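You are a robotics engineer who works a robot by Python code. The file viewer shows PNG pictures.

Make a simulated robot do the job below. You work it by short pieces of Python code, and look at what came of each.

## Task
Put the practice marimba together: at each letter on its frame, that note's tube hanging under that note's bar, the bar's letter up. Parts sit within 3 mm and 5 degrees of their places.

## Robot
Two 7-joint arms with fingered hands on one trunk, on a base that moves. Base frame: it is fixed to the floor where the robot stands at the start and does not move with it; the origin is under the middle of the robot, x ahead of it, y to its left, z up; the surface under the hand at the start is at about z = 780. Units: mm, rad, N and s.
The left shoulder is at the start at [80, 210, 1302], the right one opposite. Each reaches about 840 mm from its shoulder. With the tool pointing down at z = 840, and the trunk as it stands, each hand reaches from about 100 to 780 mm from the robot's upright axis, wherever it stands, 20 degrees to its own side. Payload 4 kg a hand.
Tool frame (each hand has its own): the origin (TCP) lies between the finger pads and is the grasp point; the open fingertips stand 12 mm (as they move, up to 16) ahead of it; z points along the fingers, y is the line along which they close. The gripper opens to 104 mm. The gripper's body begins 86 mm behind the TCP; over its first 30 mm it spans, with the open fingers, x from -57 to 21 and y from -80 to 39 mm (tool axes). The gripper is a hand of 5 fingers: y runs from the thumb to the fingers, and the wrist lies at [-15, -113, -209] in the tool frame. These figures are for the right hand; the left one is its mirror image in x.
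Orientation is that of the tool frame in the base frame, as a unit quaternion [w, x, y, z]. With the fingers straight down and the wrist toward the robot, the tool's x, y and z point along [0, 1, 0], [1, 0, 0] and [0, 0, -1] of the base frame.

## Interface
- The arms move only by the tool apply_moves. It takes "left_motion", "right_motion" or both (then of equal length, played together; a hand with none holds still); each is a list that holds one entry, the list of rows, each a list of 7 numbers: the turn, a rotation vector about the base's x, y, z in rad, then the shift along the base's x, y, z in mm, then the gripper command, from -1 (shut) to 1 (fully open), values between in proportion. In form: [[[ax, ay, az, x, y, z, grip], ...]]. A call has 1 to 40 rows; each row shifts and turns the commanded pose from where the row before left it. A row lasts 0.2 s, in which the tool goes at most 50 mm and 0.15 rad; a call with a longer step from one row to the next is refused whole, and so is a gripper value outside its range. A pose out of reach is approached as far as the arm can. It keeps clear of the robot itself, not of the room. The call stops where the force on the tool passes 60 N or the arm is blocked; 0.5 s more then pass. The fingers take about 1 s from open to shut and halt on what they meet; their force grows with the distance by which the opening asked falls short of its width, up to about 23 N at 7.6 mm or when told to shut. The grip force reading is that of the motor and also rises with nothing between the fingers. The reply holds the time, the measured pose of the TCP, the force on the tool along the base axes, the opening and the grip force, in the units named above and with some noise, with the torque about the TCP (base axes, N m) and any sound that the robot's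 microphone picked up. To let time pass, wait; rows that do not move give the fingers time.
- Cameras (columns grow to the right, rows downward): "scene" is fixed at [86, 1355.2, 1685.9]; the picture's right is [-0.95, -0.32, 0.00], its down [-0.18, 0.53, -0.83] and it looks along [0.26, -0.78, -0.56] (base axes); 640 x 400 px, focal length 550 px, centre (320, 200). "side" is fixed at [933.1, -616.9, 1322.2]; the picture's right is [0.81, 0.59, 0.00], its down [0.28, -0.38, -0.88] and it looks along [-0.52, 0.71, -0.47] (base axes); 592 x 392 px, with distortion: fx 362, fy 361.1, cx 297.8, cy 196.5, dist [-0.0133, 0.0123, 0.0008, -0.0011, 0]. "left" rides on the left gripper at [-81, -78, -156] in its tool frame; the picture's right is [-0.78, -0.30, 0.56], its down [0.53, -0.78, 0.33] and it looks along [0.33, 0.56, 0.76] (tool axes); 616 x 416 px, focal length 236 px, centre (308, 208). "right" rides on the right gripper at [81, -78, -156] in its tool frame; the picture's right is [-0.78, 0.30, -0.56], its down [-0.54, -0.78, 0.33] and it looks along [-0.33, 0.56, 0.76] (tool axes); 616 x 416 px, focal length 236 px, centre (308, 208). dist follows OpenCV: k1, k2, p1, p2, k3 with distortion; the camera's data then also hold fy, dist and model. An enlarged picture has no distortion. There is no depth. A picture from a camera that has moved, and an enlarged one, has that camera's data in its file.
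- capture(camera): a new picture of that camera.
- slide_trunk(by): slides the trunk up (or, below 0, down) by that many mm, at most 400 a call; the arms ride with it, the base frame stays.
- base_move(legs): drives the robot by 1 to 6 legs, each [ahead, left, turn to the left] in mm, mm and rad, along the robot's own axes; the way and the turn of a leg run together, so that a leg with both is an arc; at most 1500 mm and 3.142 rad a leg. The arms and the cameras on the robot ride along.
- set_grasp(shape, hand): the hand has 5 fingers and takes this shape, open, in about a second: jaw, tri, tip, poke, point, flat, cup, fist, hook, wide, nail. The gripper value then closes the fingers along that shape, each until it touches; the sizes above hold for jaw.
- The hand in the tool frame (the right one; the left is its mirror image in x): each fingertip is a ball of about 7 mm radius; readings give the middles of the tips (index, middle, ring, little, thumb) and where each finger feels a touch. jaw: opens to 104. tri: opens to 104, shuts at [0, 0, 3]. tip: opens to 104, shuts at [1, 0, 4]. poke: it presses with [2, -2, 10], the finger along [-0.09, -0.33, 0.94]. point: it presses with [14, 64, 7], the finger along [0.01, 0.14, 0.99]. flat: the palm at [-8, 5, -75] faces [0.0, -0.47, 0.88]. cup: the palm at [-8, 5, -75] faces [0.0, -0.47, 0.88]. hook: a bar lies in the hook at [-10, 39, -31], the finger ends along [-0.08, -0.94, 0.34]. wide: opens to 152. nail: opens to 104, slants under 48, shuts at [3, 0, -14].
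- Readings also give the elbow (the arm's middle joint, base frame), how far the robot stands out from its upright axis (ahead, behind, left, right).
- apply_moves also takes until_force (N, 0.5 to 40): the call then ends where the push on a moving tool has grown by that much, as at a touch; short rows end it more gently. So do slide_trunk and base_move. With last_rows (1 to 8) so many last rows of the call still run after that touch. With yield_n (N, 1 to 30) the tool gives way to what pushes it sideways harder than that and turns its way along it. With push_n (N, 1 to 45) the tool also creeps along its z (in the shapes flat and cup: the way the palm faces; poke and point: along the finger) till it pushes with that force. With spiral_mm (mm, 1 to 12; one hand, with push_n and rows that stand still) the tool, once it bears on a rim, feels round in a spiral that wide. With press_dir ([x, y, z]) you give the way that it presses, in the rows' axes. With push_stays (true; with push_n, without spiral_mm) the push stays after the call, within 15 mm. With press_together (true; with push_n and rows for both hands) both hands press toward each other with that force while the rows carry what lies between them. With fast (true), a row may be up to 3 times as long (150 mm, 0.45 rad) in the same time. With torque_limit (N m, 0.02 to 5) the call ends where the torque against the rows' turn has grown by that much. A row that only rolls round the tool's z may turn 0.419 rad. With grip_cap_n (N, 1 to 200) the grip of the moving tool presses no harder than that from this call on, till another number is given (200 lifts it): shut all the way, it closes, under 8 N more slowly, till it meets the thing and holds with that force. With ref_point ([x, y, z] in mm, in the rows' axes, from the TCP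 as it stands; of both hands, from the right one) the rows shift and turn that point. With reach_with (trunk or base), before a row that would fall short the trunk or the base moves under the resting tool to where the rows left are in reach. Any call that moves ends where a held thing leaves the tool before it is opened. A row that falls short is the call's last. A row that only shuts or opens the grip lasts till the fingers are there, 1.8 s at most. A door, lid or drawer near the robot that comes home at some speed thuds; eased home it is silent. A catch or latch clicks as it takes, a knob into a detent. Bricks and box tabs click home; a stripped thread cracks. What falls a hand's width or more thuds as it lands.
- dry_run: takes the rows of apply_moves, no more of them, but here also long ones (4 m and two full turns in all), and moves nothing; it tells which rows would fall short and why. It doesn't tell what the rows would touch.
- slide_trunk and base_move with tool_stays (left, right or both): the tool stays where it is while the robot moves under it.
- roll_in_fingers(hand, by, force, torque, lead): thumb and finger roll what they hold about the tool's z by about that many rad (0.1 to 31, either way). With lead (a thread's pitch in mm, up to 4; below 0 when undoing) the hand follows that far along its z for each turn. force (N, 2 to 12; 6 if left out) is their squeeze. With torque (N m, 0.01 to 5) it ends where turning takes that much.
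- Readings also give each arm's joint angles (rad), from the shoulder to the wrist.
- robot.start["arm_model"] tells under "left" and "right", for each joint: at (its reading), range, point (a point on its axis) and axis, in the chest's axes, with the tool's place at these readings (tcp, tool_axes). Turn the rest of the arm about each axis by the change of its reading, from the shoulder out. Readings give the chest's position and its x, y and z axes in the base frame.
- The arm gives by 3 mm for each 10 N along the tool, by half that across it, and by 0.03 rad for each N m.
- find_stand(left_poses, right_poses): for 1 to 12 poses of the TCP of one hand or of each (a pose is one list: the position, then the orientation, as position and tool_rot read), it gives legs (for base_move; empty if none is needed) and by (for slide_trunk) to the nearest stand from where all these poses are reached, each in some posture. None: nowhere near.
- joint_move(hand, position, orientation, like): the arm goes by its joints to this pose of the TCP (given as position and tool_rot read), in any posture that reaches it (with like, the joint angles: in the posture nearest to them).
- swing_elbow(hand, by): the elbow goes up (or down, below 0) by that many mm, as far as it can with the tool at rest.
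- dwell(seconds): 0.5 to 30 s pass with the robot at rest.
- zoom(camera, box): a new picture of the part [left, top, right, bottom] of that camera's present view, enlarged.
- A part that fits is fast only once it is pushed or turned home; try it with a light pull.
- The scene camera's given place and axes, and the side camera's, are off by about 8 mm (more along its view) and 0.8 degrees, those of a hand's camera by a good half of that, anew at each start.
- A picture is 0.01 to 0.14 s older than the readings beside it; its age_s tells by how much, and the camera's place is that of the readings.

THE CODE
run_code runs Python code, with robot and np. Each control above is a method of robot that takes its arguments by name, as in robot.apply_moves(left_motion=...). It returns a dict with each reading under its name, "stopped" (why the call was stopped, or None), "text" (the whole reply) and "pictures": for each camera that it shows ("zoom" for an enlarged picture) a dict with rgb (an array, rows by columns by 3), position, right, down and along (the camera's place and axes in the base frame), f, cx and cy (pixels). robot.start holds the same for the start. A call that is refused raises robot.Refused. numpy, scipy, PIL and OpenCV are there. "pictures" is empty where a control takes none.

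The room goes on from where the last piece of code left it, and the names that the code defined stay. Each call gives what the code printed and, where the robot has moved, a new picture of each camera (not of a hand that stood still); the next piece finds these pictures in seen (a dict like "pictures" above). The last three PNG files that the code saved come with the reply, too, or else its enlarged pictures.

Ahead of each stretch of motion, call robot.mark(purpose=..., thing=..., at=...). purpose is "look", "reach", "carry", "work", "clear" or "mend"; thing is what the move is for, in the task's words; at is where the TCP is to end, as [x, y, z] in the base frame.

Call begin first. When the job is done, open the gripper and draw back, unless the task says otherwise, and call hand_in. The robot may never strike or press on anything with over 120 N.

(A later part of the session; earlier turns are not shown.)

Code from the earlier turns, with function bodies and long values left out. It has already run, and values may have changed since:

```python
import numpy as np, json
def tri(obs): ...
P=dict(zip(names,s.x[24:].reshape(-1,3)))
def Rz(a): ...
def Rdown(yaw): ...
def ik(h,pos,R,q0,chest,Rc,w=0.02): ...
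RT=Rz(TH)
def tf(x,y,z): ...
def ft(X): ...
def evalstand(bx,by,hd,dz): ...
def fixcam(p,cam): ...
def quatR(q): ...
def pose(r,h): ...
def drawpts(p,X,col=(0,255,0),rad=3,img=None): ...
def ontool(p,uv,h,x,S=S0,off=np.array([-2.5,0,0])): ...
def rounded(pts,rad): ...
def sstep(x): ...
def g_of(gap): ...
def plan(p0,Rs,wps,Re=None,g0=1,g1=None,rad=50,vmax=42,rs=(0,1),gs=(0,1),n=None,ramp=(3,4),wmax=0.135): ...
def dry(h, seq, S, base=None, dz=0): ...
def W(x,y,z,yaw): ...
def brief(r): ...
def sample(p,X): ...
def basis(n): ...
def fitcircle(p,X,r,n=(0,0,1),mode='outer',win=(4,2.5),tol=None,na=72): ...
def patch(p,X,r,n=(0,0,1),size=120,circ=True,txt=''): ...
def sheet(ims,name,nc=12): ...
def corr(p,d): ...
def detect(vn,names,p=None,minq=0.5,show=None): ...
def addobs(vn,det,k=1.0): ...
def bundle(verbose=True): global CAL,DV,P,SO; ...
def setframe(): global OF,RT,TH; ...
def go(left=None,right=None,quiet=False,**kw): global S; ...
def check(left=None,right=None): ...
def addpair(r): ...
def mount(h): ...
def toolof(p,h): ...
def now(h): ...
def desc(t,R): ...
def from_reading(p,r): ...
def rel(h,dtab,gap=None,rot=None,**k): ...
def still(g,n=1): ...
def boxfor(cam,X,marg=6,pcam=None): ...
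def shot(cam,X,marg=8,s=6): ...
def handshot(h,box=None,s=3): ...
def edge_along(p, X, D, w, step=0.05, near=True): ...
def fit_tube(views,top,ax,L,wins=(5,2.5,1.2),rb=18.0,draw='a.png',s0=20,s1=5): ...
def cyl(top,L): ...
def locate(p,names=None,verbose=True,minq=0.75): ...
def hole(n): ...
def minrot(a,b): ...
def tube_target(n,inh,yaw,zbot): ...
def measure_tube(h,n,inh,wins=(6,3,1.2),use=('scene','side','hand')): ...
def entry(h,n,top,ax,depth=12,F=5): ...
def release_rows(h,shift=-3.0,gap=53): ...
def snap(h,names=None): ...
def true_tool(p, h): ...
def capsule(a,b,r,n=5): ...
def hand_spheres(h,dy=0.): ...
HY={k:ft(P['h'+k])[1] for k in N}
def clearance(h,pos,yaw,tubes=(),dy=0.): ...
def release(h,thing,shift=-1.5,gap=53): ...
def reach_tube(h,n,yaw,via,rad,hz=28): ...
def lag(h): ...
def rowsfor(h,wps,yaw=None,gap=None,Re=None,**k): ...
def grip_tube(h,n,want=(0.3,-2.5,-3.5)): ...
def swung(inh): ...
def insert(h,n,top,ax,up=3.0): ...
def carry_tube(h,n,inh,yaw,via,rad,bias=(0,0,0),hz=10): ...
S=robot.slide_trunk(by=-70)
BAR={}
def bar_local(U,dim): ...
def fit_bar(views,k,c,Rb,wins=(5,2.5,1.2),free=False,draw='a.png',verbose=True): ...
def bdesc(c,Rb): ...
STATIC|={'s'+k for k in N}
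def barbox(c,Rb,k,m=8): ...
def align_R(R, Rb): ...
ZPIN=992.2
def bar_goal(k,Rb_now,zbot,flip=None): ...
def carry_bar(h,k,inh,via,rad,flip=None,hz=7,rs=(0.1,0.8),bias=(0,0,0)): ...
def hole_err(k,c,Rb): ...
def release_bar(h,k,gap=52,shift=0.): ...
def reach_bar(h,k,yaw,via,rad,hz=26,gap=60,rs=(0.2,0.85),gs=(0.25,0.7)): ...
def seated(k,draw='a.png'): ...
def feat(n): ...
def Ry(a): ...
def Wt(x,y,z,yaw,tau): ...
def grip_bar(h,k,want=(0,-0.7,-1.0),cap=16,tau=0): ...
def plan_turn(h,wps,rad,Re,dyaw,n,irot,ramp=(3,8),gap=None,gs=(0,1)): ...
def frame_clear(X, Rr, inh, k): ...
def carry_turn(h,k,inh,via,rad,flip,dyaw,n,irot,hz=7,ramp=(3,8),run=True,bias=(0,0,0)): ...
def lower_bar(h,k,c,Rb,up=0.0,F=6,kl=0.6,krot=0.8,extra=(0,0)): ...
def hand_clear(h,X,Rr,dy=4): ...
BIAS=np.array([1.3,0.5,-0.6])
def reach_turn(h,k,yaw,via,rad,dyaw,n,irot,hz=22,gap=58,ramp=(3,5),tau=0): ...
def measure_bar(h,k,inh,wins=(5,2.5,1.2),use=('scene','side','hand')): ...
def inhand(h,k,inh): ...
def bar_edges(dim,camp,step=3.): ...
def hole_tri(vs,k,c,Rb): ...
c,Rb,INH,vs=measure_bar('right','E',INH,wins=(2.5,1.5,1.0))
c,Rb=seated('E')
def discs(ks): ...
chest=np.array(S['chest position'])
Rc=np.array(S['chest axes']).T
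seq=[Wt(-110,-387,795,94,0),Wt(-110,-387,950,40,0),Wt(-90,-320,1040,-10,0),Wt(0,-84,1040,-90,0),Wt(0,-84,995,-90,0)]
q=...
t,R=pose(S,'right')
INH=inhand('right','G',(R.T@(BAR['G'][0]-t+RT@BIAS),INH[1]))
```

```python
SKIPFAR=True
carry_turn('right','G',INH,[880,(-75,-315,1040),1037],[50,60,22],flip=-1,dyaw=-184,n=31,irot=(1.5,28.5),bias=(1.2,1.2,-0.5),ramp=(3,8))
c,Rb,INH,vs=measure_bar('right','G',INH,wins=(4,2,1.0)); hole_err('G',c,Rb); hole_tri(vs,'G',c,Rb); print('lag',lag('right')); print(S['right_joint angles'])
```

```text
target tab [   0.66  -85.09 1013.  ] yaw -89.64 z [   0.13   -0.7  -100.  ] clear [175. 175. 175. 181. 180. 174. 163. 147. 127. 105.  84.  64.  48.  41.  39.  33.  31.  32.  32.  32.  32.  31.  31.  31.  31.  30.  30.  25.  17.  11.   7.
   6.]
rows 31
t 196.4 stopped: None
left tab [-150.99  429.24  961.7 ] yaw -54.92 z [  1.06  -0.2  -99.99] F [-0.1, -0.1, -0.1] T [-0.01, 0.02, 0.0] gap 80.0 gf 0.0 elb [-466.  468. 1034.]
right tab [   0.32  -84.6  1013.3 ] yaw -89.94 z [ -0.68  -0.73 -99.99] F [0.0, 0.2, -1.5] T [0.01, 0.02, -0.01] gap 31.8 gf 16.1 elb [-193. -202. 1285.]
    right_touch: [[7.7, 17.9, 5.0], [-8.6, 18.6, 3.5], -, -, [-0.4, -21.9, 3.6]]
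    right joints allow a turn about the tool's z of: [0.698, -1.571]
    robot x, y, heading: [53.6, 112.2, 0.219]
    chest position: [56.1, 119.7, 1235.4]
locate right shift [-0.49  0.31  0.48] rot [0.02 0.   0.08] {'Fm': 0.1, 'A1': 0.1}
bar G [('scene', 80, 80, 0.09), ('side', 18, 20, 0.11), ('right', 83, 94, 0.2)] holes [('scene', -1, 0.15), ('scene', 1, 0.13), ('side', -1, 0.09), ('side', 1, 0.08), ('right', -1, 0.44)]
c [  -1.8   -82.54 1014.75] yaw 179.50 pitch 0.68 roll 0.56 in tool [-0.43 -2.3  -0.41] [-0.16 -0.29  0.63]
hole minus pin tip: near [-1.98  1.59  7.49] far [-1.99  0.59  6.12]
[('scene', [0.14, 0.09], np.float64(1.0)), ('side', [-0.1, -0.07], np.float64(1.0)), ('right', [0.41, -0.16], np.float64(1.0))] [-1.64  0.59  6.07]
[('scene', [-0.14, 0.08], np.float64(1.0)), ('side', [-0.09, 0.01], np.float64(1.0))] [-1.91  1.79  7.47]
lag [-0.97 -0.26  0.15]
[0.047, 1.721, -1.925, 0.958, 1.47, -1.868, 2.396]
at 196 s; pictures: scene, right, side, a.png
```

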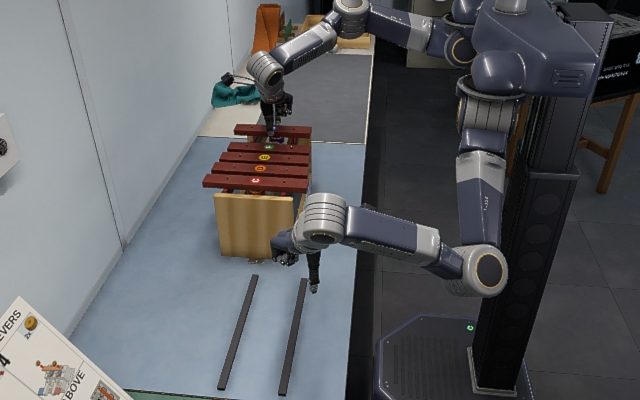

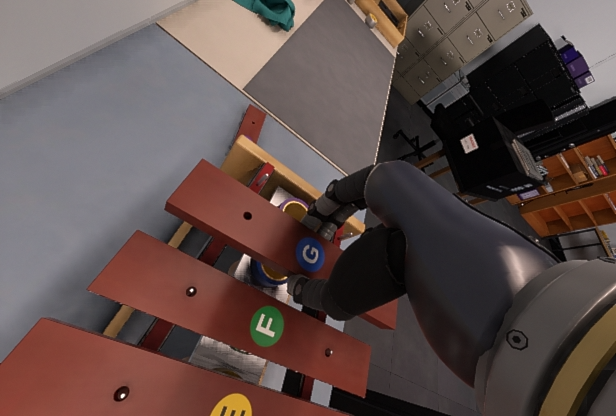

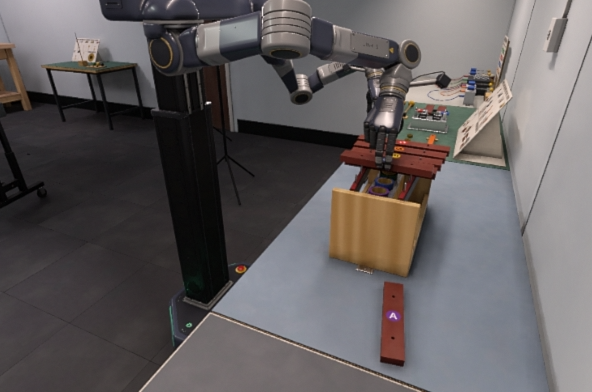

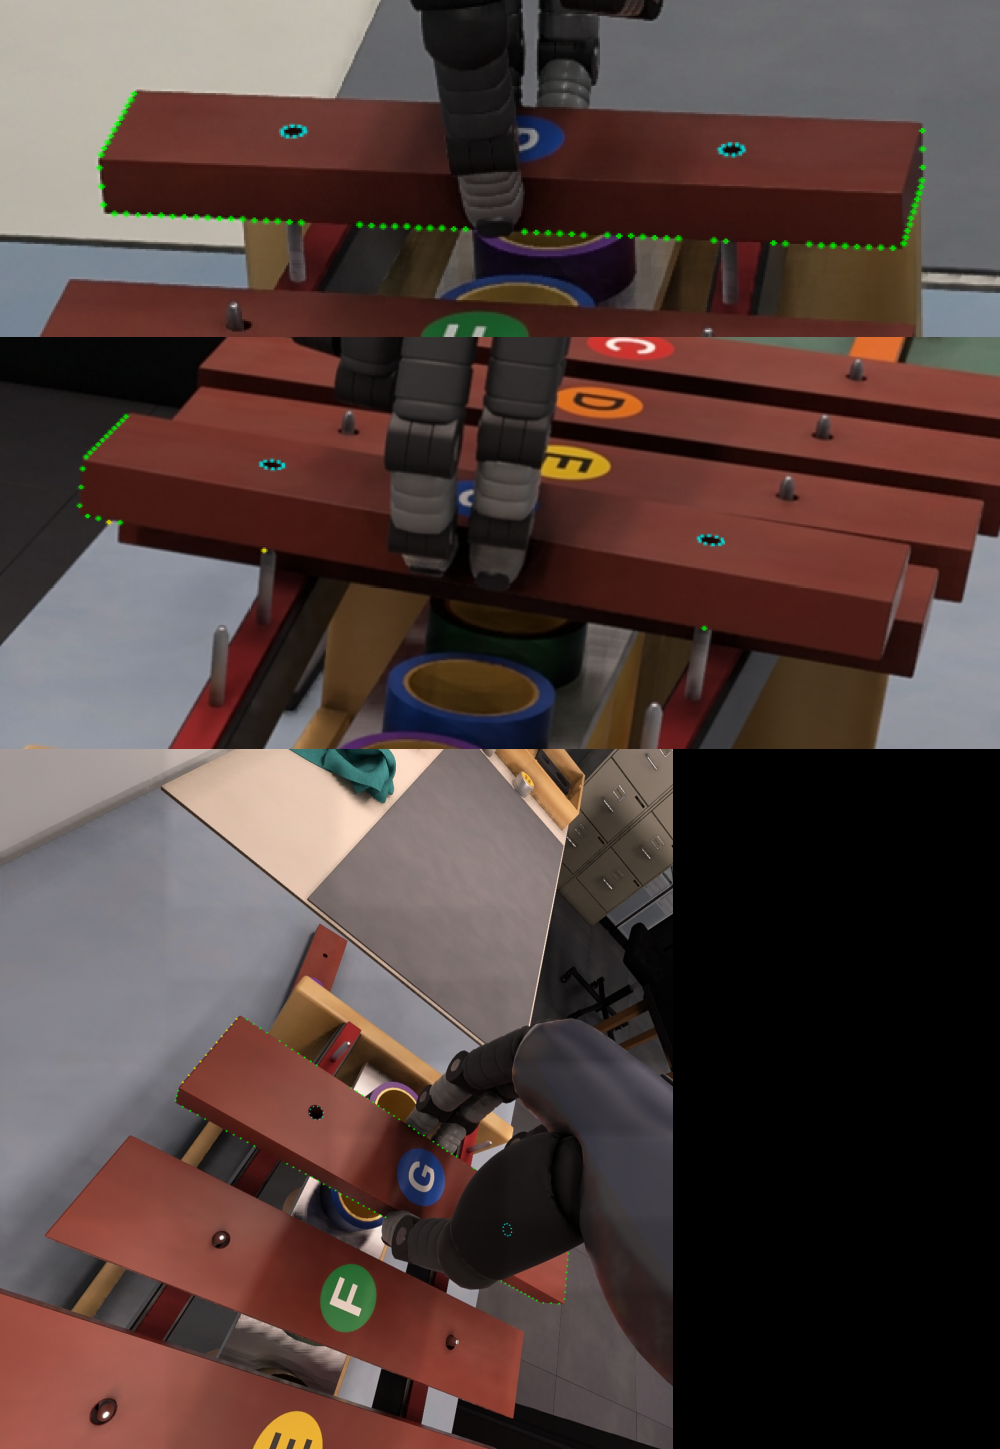

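```python
lower_bar('right','G',c,Rb,up=11,extra=(-0.3,0.4))
c,Rb,INH,vs=measure_bar('right','G',INH,wins=(3,1.5,1.0)); hole_err('G',c,Rb); hole_tri(vs,'G',c,Rb)
```

```text
hole minus pin tip: near [-1.98  1.59  7.49] far [-1.99  0.59  6.12]
rows 6
t 198.0 stopped: None
left tab [-151.02  429.14  961.7 ] yaw -54.92 z [  1.06  -0.2  -99.99] F [0.2, 0.3, -0.6] T [0.01, -0.02, 0.0] gap 80.0 gf 0.1 elb [-466.  468. 1034.]
right tab [  1.5  -87.62 994.9 ] yaw -89.25 z [   0.8    -0.08 -100.  ] F [-0.9, 0.1, -1.7] T [0.0, 0.0, 0.01] gap 31.8 gf 16.2 elb [-197. -204. 1278.]
    right_touch: [[7.8, 18.0, 4.1], [-9.1, 17.2, 4.0], -, -, [-0.1, -21.4, 3.4]]
    right joints allow a turn about the tool's z of: [0.698, -4.014]
    robot x, y, heading: [53.6, 112.2, 0.219]
    chest position: [56.2, 119.7, 1235.4]
cmd [  1.11  -0.84 -17.06] got [  1.18  -3.02 -18.4 ] rot [ 0.45 -0.55  0.4 ]
locate right shift [-0.02  0.68  0.16] rot [-0.03  0.   -0.05] {'Fm': 0.1, 'A1': 0.1}
bar G [('scene', 77, 77, 0.12), ('side', 63, 66, 0.12), ('right', 92, 93, 0.1)] holes [('scene', -1, 0.17), ('scene', 1, 0.13), ('side', -1, 0.04), ('side', 1, 0.13), ('right', -1, 0.07)]
c [  0.11 -84.85 997.01] yaw -179.97 pitch -0.03 roll -0.39 in tool [ 0.05 -2.59 -1.31] [ 0.47 -0.42  0.67]
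hole minus pin tip: near [  0.12  -0.99 -10.97] far [  0.12  -0.93 -10.91]
[('scene', [0.16, -0.27], np.float64(1.0)), ('side', [-0.04, -0.0], np.float64(1.0)), ('right', [0.07, -0.02], np.float64(0.93))] [  0.16  -1.07 -10.85]
[('scene', [-0.11, -0.05], np.float64(1.0)), ('side', [-0.12, 0.12], np.float64(1.0))] [ -0.    -1.07 -10.93]
at 198 s; pictures: scene, right, side, a.png
```

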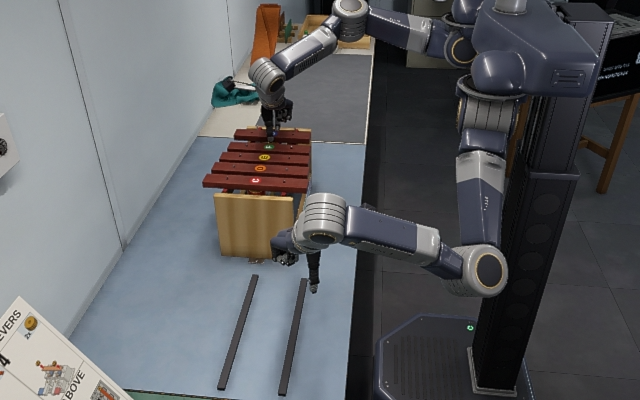

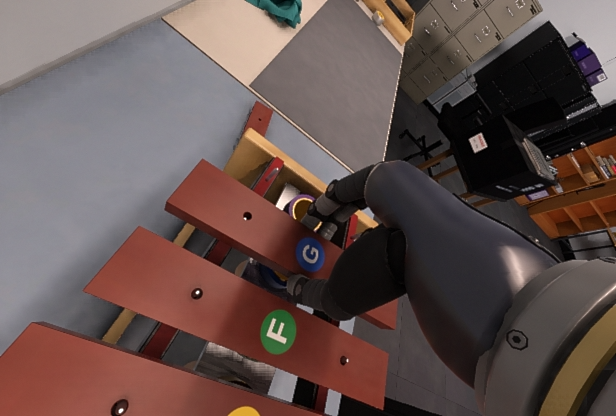

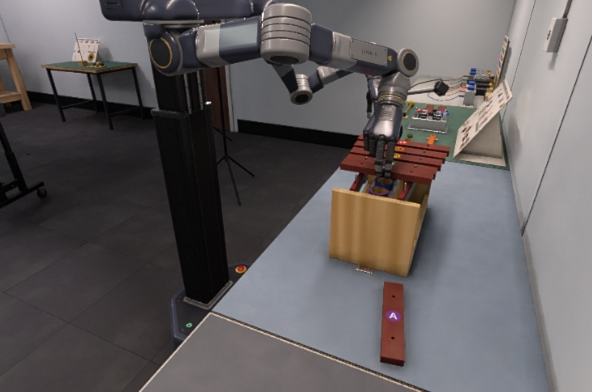

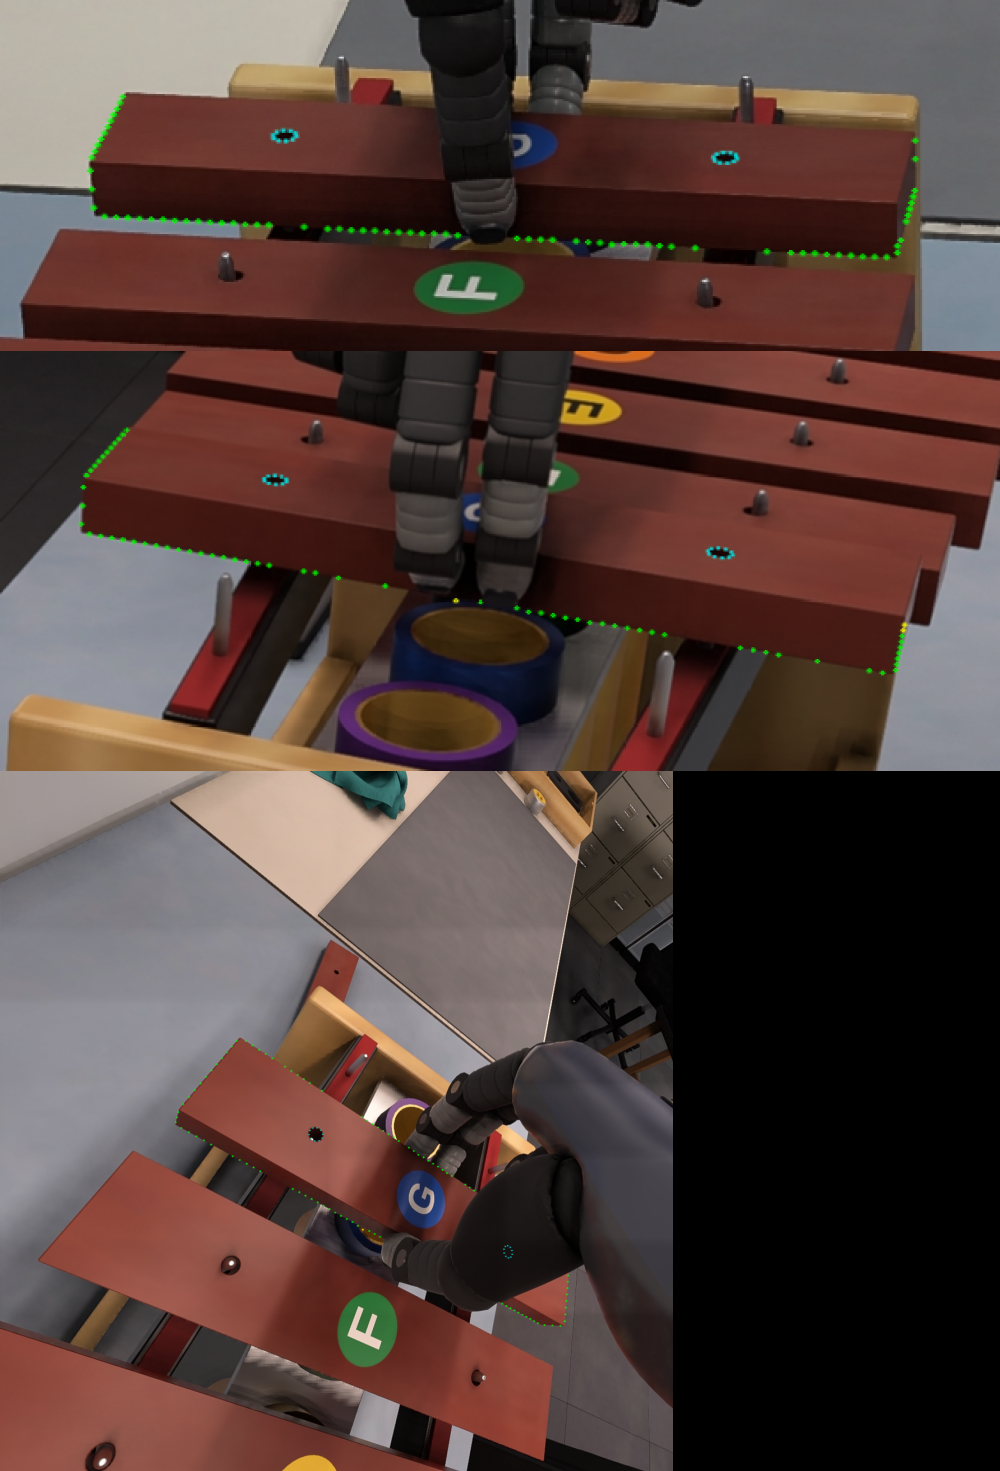

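```python
release_bar('right','G',gap=48,shift=-0.5)
STATIC.discard('sG'); SKIPFAR=False
c,Rb=seated('G')
assert abs(c[2]-986.7)<1.5
OBST=['C','D','E','F','G']
reach_turn('right','A',10.6,[1040,(80,-310,1035),930],[30,70,50],dyaw=100,n=20,irot=(2,17))
```

```text
rows 3
t 199.8 stopped: None
left tab [-151.11  429.17  961.7 ] yaw -54.92 z [  1.06  -0.2  -99.99] F [-0.7, 0.5, -0.5] T [0.01, 0.02, 0.02] gap 80.0 gf 0.2 elb [-466.  468. 1034.]
right tab [  1.12 -87.03 995.4 ] yaw -89.25 z [   0.8    -0.08 -100.  ] F [0.7, -0.1, 0.1] T [-0.02, -0.02, 0.01] gap 47.4 gf 0.0 elb [-197. -204. 1278.]
    right joints allow a turn about the tool's z of: [0.698, -4.189]
    robot x, y, heading: [53.6, 112.2, 0.219]
    chest position: [56.0, 119.6, 1235.4]
bar G [('scene', 59, 63, 0.12), ('side', 64, 70, 0.14)] holes []
c [ -0.46 -84.09 986.8 ] yaw -0.75 pitch 0.01 roll 0.92 off [-0.46 -0.31 -0.25]
hand clear [ -8.  -3.  11.  32.  35.  34.  34.  33.  46.  69.  88. 102. 110.  99.  80.  69.  59.  51.  46.  45.  45.]
rows 20
t 204.8 stopped: None
left tab [-151.06  428.03  962.4 ] yaw -54.92 z [  1.06  -0.2  -99.99] F [-0.3, 0.6, 0.8] T [-0.03, 0.01, -0.03] gap 80.0 gf 0.1 elb [-467.  471. 1032.]
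right tab [  90.99 -328.3   820.3 ] yaw 10.39 z [ -1.13   0.02 -99.99] F [0.1, -0.4, 0.5] T [0.02, 0.03, 0.01] gap 56.7 gf 0.0 elb [-303. -381. 1132.]
    right joints allow a turn about the tool's z of: [0.0, -0.524]
    robot x, y, heading: [53.6, 112.2, 0.219]
    chest position: [57.2, 119.0, 1233.6]
at 205 s; pictures: scene, right, side, a.png
```

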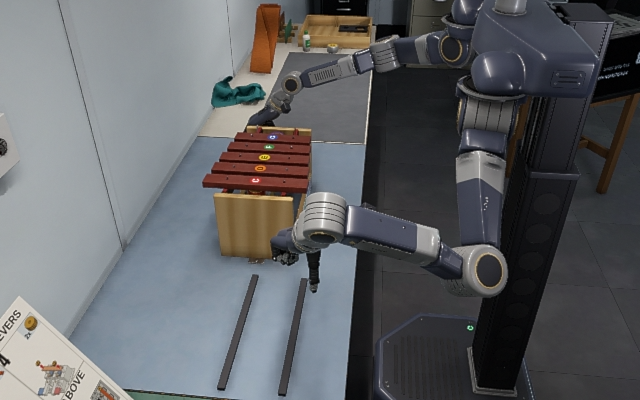

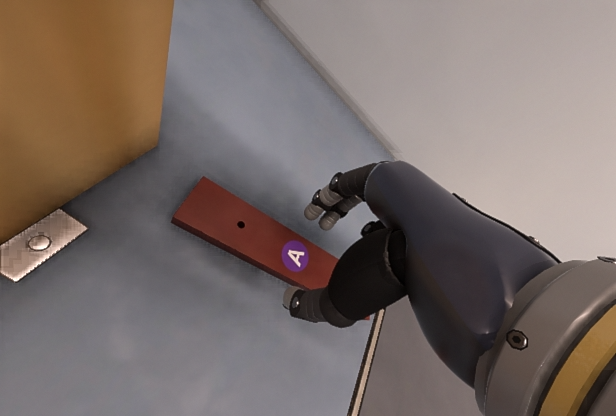

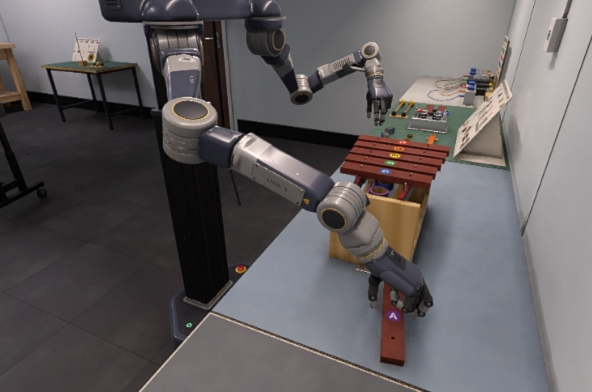

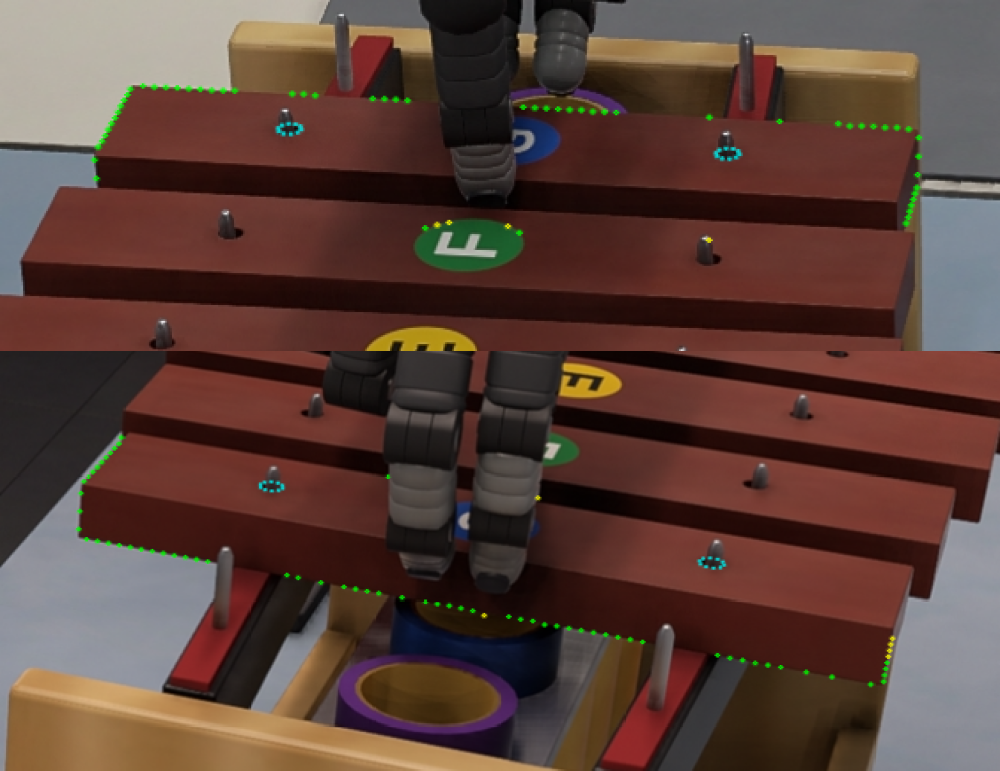

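```python
sc,sd=discs('CDEFG')
INH=grip_bar('right','A',want=(0,-1.0,-1.3))
assert S['right_grasp_force']>12 and len([l for l in S['text'].split('\n') if 'right_touch' in l])
t,R=pose(S,'right'); INH=inhand('right','A',(R.T@(BAR['A'][0]-t+RT@BIAS),INH[1]))
def carry_turn(h,k,inh,via,rad,flip,dyaw,n,irot,hz=7,ramp=(3,8),run=True,bias=(0,0,0)):
    t,R=pose(S,h); cg,Rg=bar_goal(k,R@inh[1],ZPIN+hz,flip); Re=Rg@inh[1].T; e=ft(cg-Re@inh[0])+bias; s0=ft(t)
    rows,X,Rr=plan_turn(h,([(s0[0],s0[1],via[0])] if via[0] else [])+list(via[1:-1])+[(e[0],e[1],via[-1]),e],rad,Re,dyaw,n,irot,ramp)
    cl=frame_clear(X,Rr,inh,k); ch=hand_clear(h,X,Rr); print('target',desc(tf(*e),Re),'clear',cl,ch); check(**{h:rows})
    assert cl[:-4].min()>14 and ch[:-4].min()>14
    if run: robot.mark(purpose='carry',thing='bar '+k,at=(tf(e[0],e[1],990)).round().tolist()); go(**{h:rows})
SKIPFAR=True
carry_turn('right','A',INH,[860,(55,-320,1040),1037],[40,55,22],flip=1,dyaw=-100.6,n=23,irot=(4,20.5),bias=(1.4,0.2,-0.6),ramp=(3,7))
c,Rb,INH,vs=measure_bar('right','A',INH,wins=(4,2,1.0)); hole_err('A',c,Rb); hole_tri(vs,'A',c,Rb); print('lag',lag('right')); print(S['right_joint angles'])
```

```text
C [  0.19   0.92 987.12] [np.float64(1.0), np.float64(0.89)]
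D [  0.28  -0.8  987.08] [np.float64(1.0), np.float64(0.92)]
E [  0.4   -0.13 987.05] [np.float64(1.0), np.float64(0.96)]
F [ -1.     0.08 987.02] [np.float64(1.0), np.float64(0.96)]
G [ -0.43  -0.08 986.97] [np.float64(1.0), np.float64(0.97)]
locate right shift [-1.5  -0.27  0.49] rot [-0.05  0.09 -0.04] {'A0': 0.2, 'Am': 0.3}
bar in tool [ 0.33  1.06 23.96] turn [ 0.05 -0.4   0.27]
d [  1.15   0.33 -24.13] lag [-0.84 -0.6   1.9 ]
rows 6
t 207.6 stopped: None
left tab [-151.06  428.03  962.3 ] yaw -54.92 z [  1.06  -0.2  -99.99] F [0.4, -0.5, -0.3] T [-0.01, -0.05, 0.01] gap 80.0 gf 0.1 elb [-467.  471. 1032.]
right tab [  94.1  -328.57  793.3 ] yaw 10.80 z [  -0.43   -0.14 -100.  ] F [0.5, -0.4, -0.9] T [-0.01, 0.01, 0.04] gap 35.8 gf 15.8 elb [-297. -367. 1115.]
    right_touch: [[8.2, 18.5, 3.9], [-8.9, 17.7, 3.4], -, -, [0.0, -22.3, 2.6]]
    right joints allow a turn about the tool's z of: [0.0, -0.349]
    robot x, y, heading: [53.6, 112.2, 0.219]
    chest position: [57.3, 119.0, 1233.9]
[[9.4, 22.8, 4.1], [-8.9, 22.8, 2.4], [-25.0, -7.6, -57.5], [-35.7, -8.1, -63.8], [-0.5, -27.7, 2.8]]
bar A [('right', 103, 103, 0.03)] holes [('right', 1, 0.03)]
in tool [ 0.82 -2.97 -1.52] [-0.11  0.02  0.02]
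target tab [   0.58 -142.4  1012.83] yaw -89.98 z [  -0.04    0.2  -100.  ] clear [39. 39. 39. 40. 40. 39. 39. 37. 35. 34. 36. 46. 48. 43. 37. 32. 31. 31. 31. 29. 21. 13.  8.  6.] [ 44.  44.  45.  47.  55.  67.  73.  83.  97. 115. 111. 107.  97.  81.  59.  42.  34.  34.  33.  32.  24.  16.  11.   9.]
rows 23
t 213.1 stopped: None
left tab [-150.58  429.25  962.  ] yaw -54.92 z [  1.06  -0.2  -99.99] F [0.1, 0.3, 0.3] T [-0.04, 0.0, -0.02] gap 80.0 gf 0.1 elb [-467.  471. 1032.]
right tab [   2.72 -141.87 1012.1 ] yaw -89.83 z [  -0.42   -0.16 -100.  ] F [-0.6, 0.1, -1.8] T [0.01, 0.01, 0.01] gap 33.1 gf 15.7 elb [-204. -255. 1285.]
    right_touch: [[8.8, 19.0, 3.9], [-8.8, 19.0, 3.1], -, -, [-0.1, -20.6, 2.7]]
    right joints allow a turn about the tool's z of: [0.873, -1.222]
    robot x, y, heading: [53.6, 112.2, 0.219]
    chest position: [57.9, 120.0, 1233.8]
locate right shift [-1.54  0.31  0.69] rot [ 0.02  0.13 -0.02] {'Gm': 0.1}
bar A [('scene', 80, 82, 0.18), ('side', 51, 60, 0.21), ('right', 89, 94, 0.29)] holes [('scene', -1, 0.41), ('scene', 1, 0.47), ('right', 1, 0.51)]
c [   0.2  -141.05 1013.68] yaw -0.04 pitch -0.21 roll 2.36 in tool [ 0.68 -0.92 -0.14] [2.43 0.16 0.18]
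hole minus pin tip: near [ 0.14 -0.73  5.95] far [ 0.14 -0.8   5.54]
[('scene', [-0.12, -0.76], np.float64(1.0)), ('side', [-0.72, 2.06], np.float64(1.0))] [-0.17 -0.7   6.61]
[('scene', [0.34, -1.14], np.float64(1.0)), ('right', [-0.26, 0.49], np.float64(1.0))] [ 0.08 -0.52  6.47]
lag [ 2.15  0.43 -0.89]
[0.222, 1.719, -1.864, 1.075, 1.395, -1.855, 2.349]
at 213 s; pictures: scene, right, side, a.png
```

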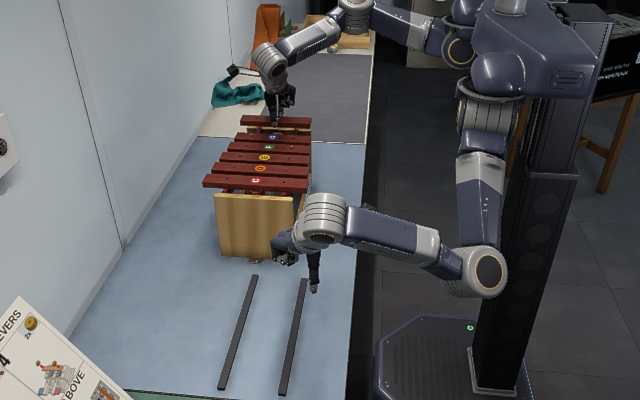

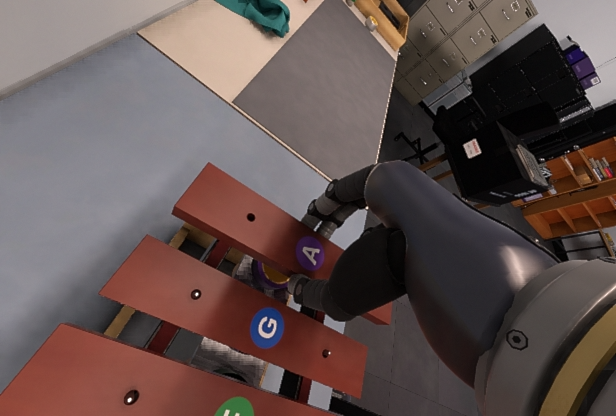

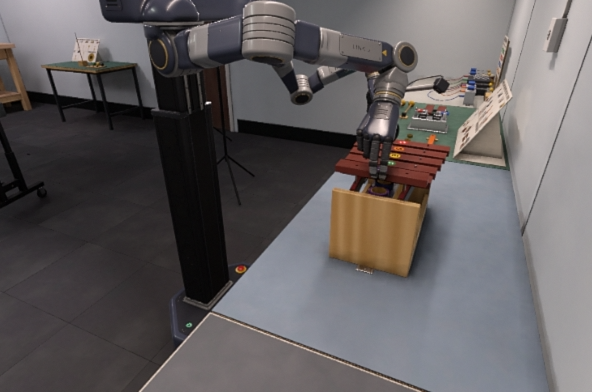

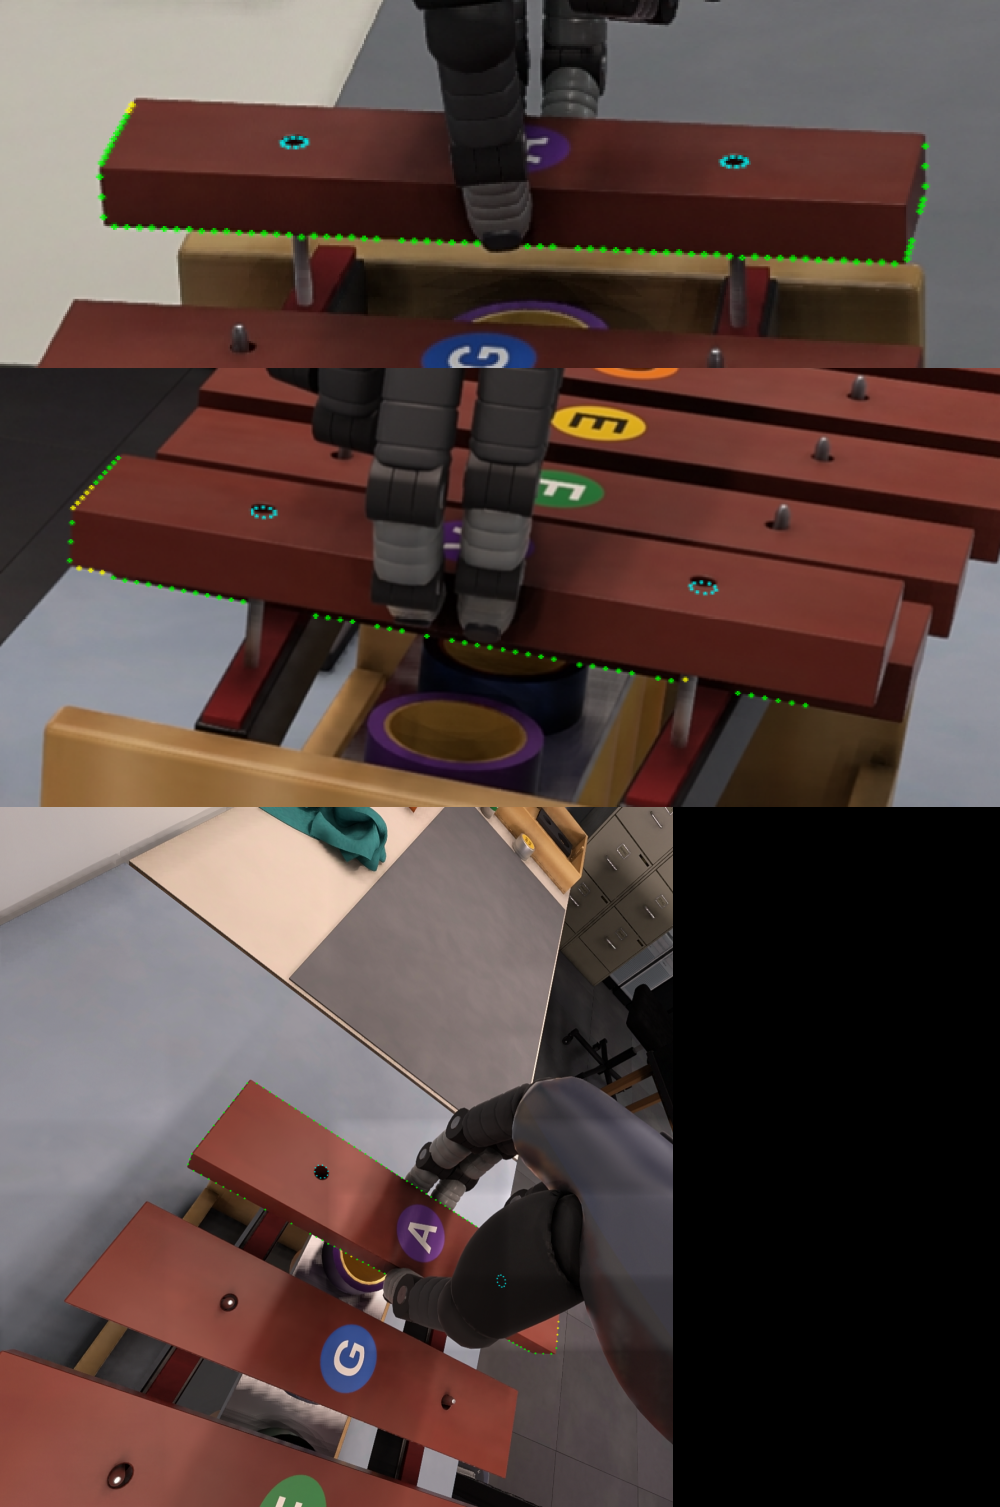

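```python
SKIPFAR=False
t,R=true_tool(vs[2],'right'); INH=inhand('right','A',(INH[0],R.T@RT))
c,Rb,_=fit_bar([vs[0],vs[2]],'A',t+R@INH[0],R@INH[1],wins=(2.5,1.5,1.0)); print(bdesc(c,Rb)); hole_err('A',c,Rb); hole_tri(vs,'A',c,Rb); hole_tri(vs[:2],'A',c,Rb)
```

```text
bar A [('right', 92, 92, 0.06)] holes [('right', 1, 0.05)]
in tool [ 0.76 -1.94 -1.59] [ 0.77  0.27 -0.06]
bar A [('scene', 138, 138, 0.09), ('right', 93, 93, 0.19)] holes [('scene', -1, 0.19), ('scene', 1, 0.01), ('right', 1, 0.1)]
c [   0.03 -140.24 1014.51] yaw 0.16 pitch -0.04 roll 0.34
hole minus pin tip: near [ 0.02 -0.66  6.59] far [ 0.02 -0.36  6.52]
[('scene', [-0.18, 0.03], np.float64(1.0)), ('side', [-0.21, 0.08], np.float64(1.0))] [-0.16 -0.7   6.61]
[('scene', [-0.02, -0.02], np.float64(1.0)), ('side', [-0.26, 0.42], np.float64(1.0)), ('right', [0.1, -0.03], np.float64(1.0))] [-0.02 -0.4   6.61]
[('scene', [-0.18, 0.03], np.float64(1.0)), ('side', [-0.21, 0.08], np.float64(1.0))] [-0.16 -0.7   6.61]
[('scene', [-0.02, -0.02], np.float64(1.0)), ('side', [-0.26, 0.42], np.float64(1.0))] [-0.13 -0.24  6.63]
at 213 s; pictures: a.png
```

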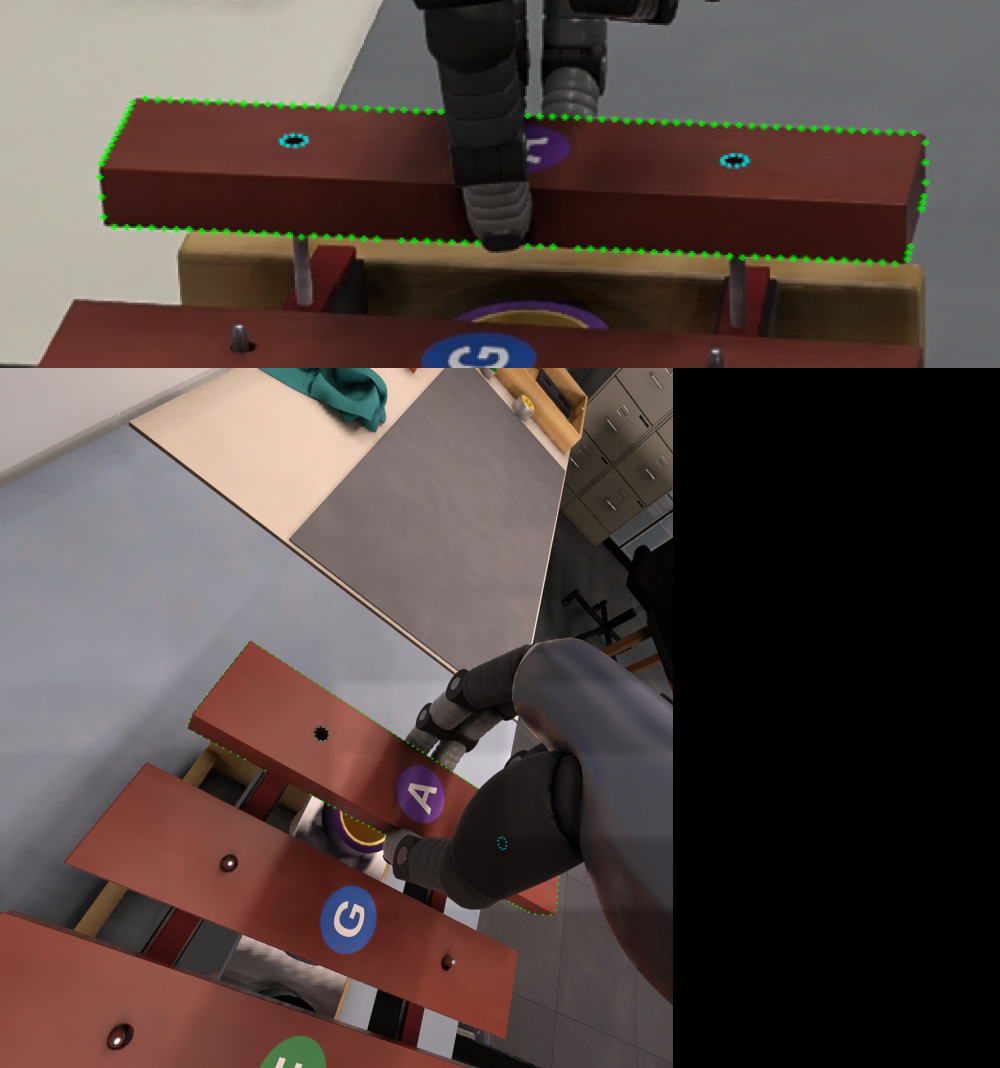

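```python
lower_bar('right','A',c,Rb,up=11,extra=(-0.9,0.1))
SKIPFAR=True
c,Rb,INH,vs=measure_bar('right','A',INH,wins=(2.5,1.5,1.0)); hole_err('A',c,Rb); hole_tri(vs,'A',c,Rb)
```

```text
hole minus pin tip: near [ 0.02 -0.66  6.59] far [ 0.02 -0.36  6.52]
rows 6
t 214.7 stopped: None
left tab [-150.48  429.23  962.  ] yaw -54.92 z [  1.06  -0.2  -99.99] F [-0.8, -0.5, -1.1] T [0.0, -0.01, -0.02] gap 80.0 gf 0.1 elb [-467.  471. 1032.]
right tab [   2.94 -141.81  995.4 ] yaw -90.06 z [  -0.24   -0.38 -100.  ] F [0.5, 0.1, -0.3] T [0.02, 0.0, 0.05] gap 33.3 gf 16.7 elb [-204. -256. 1271.]
    right_touch: [[9.0, 19.3, 3.8], [-9.2, 18.7, 4.4], -, -, [-0.1, -21.0, 3.6]]
    right joints allow a turn about the tool's z of: [0.873, -1.396]
    robot x, y, heading: [53.6, 112.2, 0.219]
    chest position: [58.0, 120.0, 1233.8]
cmd [  0.37   0.87 -16.81] got [  0.22   0.05 -16.7 ] rot [-0.27 -0.03 -0.13]
locate right shift [-1.83 -0.08  0.98] rot [-0.01  0.13 -0.01] {'Gm': 0.1}
bar A [('scene', 37, 39, 0.22), ('side', 57, 67, 0.13), ('right', 68, 68, 0.24)] holes [('scene', -1, 0.19), ('scene', 1, 0.04), ('side', -1, 0.12), ('side', 1, 0.2), ('right', 1, 0.23)]
c [  -0.29 -140.62  998.12] yaw -0.35 pitch 0.93 roll 0.27 in tool [ 0.26 -1.77 -0.94] [0.49 1.2  0.28]
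hole minus pin tip: near [ -0.03  -0.58 -10.71] far [-0.05 -1.24 -8.95]
[('scene', [-0.07, 0.41], np.float64(1.0)), ('side', [-0.13, 0.05], np.float64(1.0))] [ -0.4   -0.43 -10.79]
[('scene', [0.05, -0.09], np.float64(1.0)), ('side', [-0.2, 0.08], np.float64(1.0)), ('right', [0.21, -0.08], np.float64(1.0))] [-0.28 -1.39 -8.93]
at 215 s; pictures: scene, right, side, a.png
```

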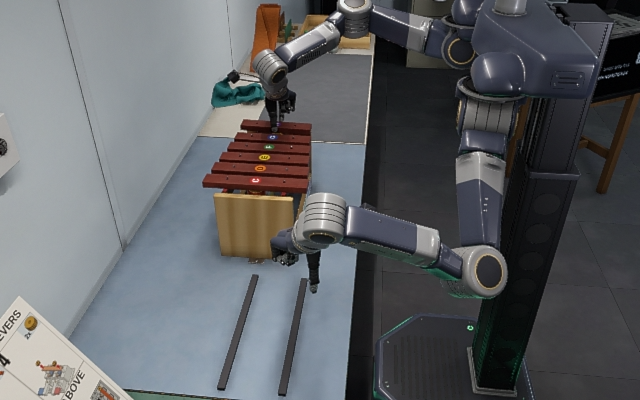

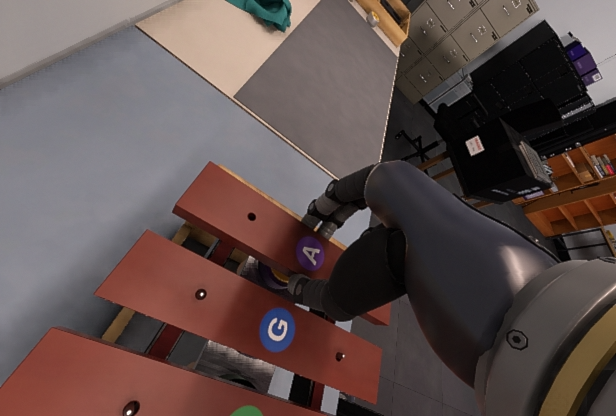

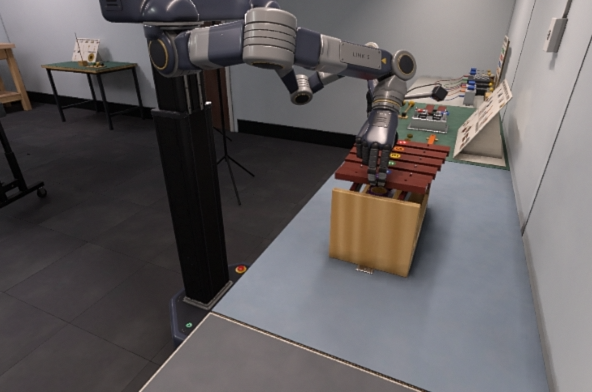

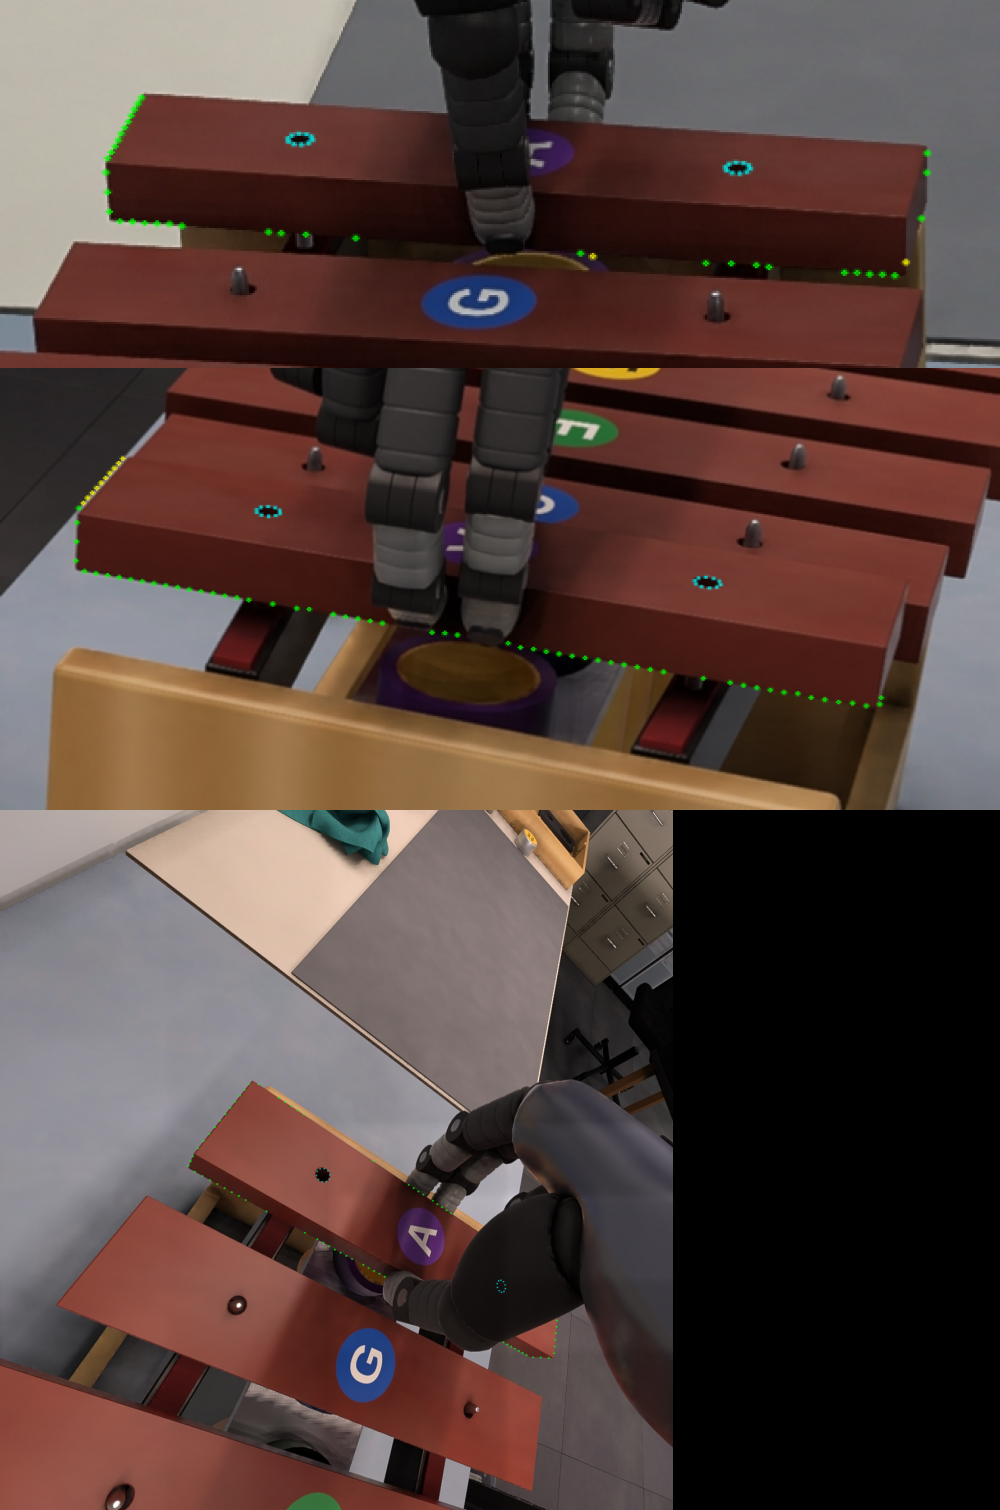

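```python
release_bar('right','A',gap=48,shift=-0.5)
SKIPFAR=False
c,Rb=seated('A')
```

```text
rows 3
t 216.6 stopped: None
left tab [-150.68  429.27  962.  ] yaw -54.92 z [  1.06  -0.2  -99.99] F [-0.1, -0.1, -0.4] T [-0.03, -0.04, -0.03] gap 80.0 gf 0.1 elb [-467.  471. 1032.]
right tab [   0.11 -141.19  997.2 ] yaw -90.06 z [  -0.04   -0.4  -100.  ] F [0.3, 0.5, -0.2] T [0.0, 0.06, -0.02] gap 48.0 gf 0.2 elb [-204. -256. 1271.]
    right joints allow a turn about the tool's z of: [0.873, -1.396]
    robot x, y, heading: [53.6, 112.2, 0.219]
    chest position: [57.8, 120.0, 1233.8]
bar A [('scene', 74, 75, 0.1), ('side', 66, 70, 0.11)] holes []
c [  -0.41 -139.36  986.59] yaw 0.56 pitch 0.05 roll 0.26 off [-0.41  0.28 -0.46]
at 217 s; pictures: scene, right, side, a.png
```

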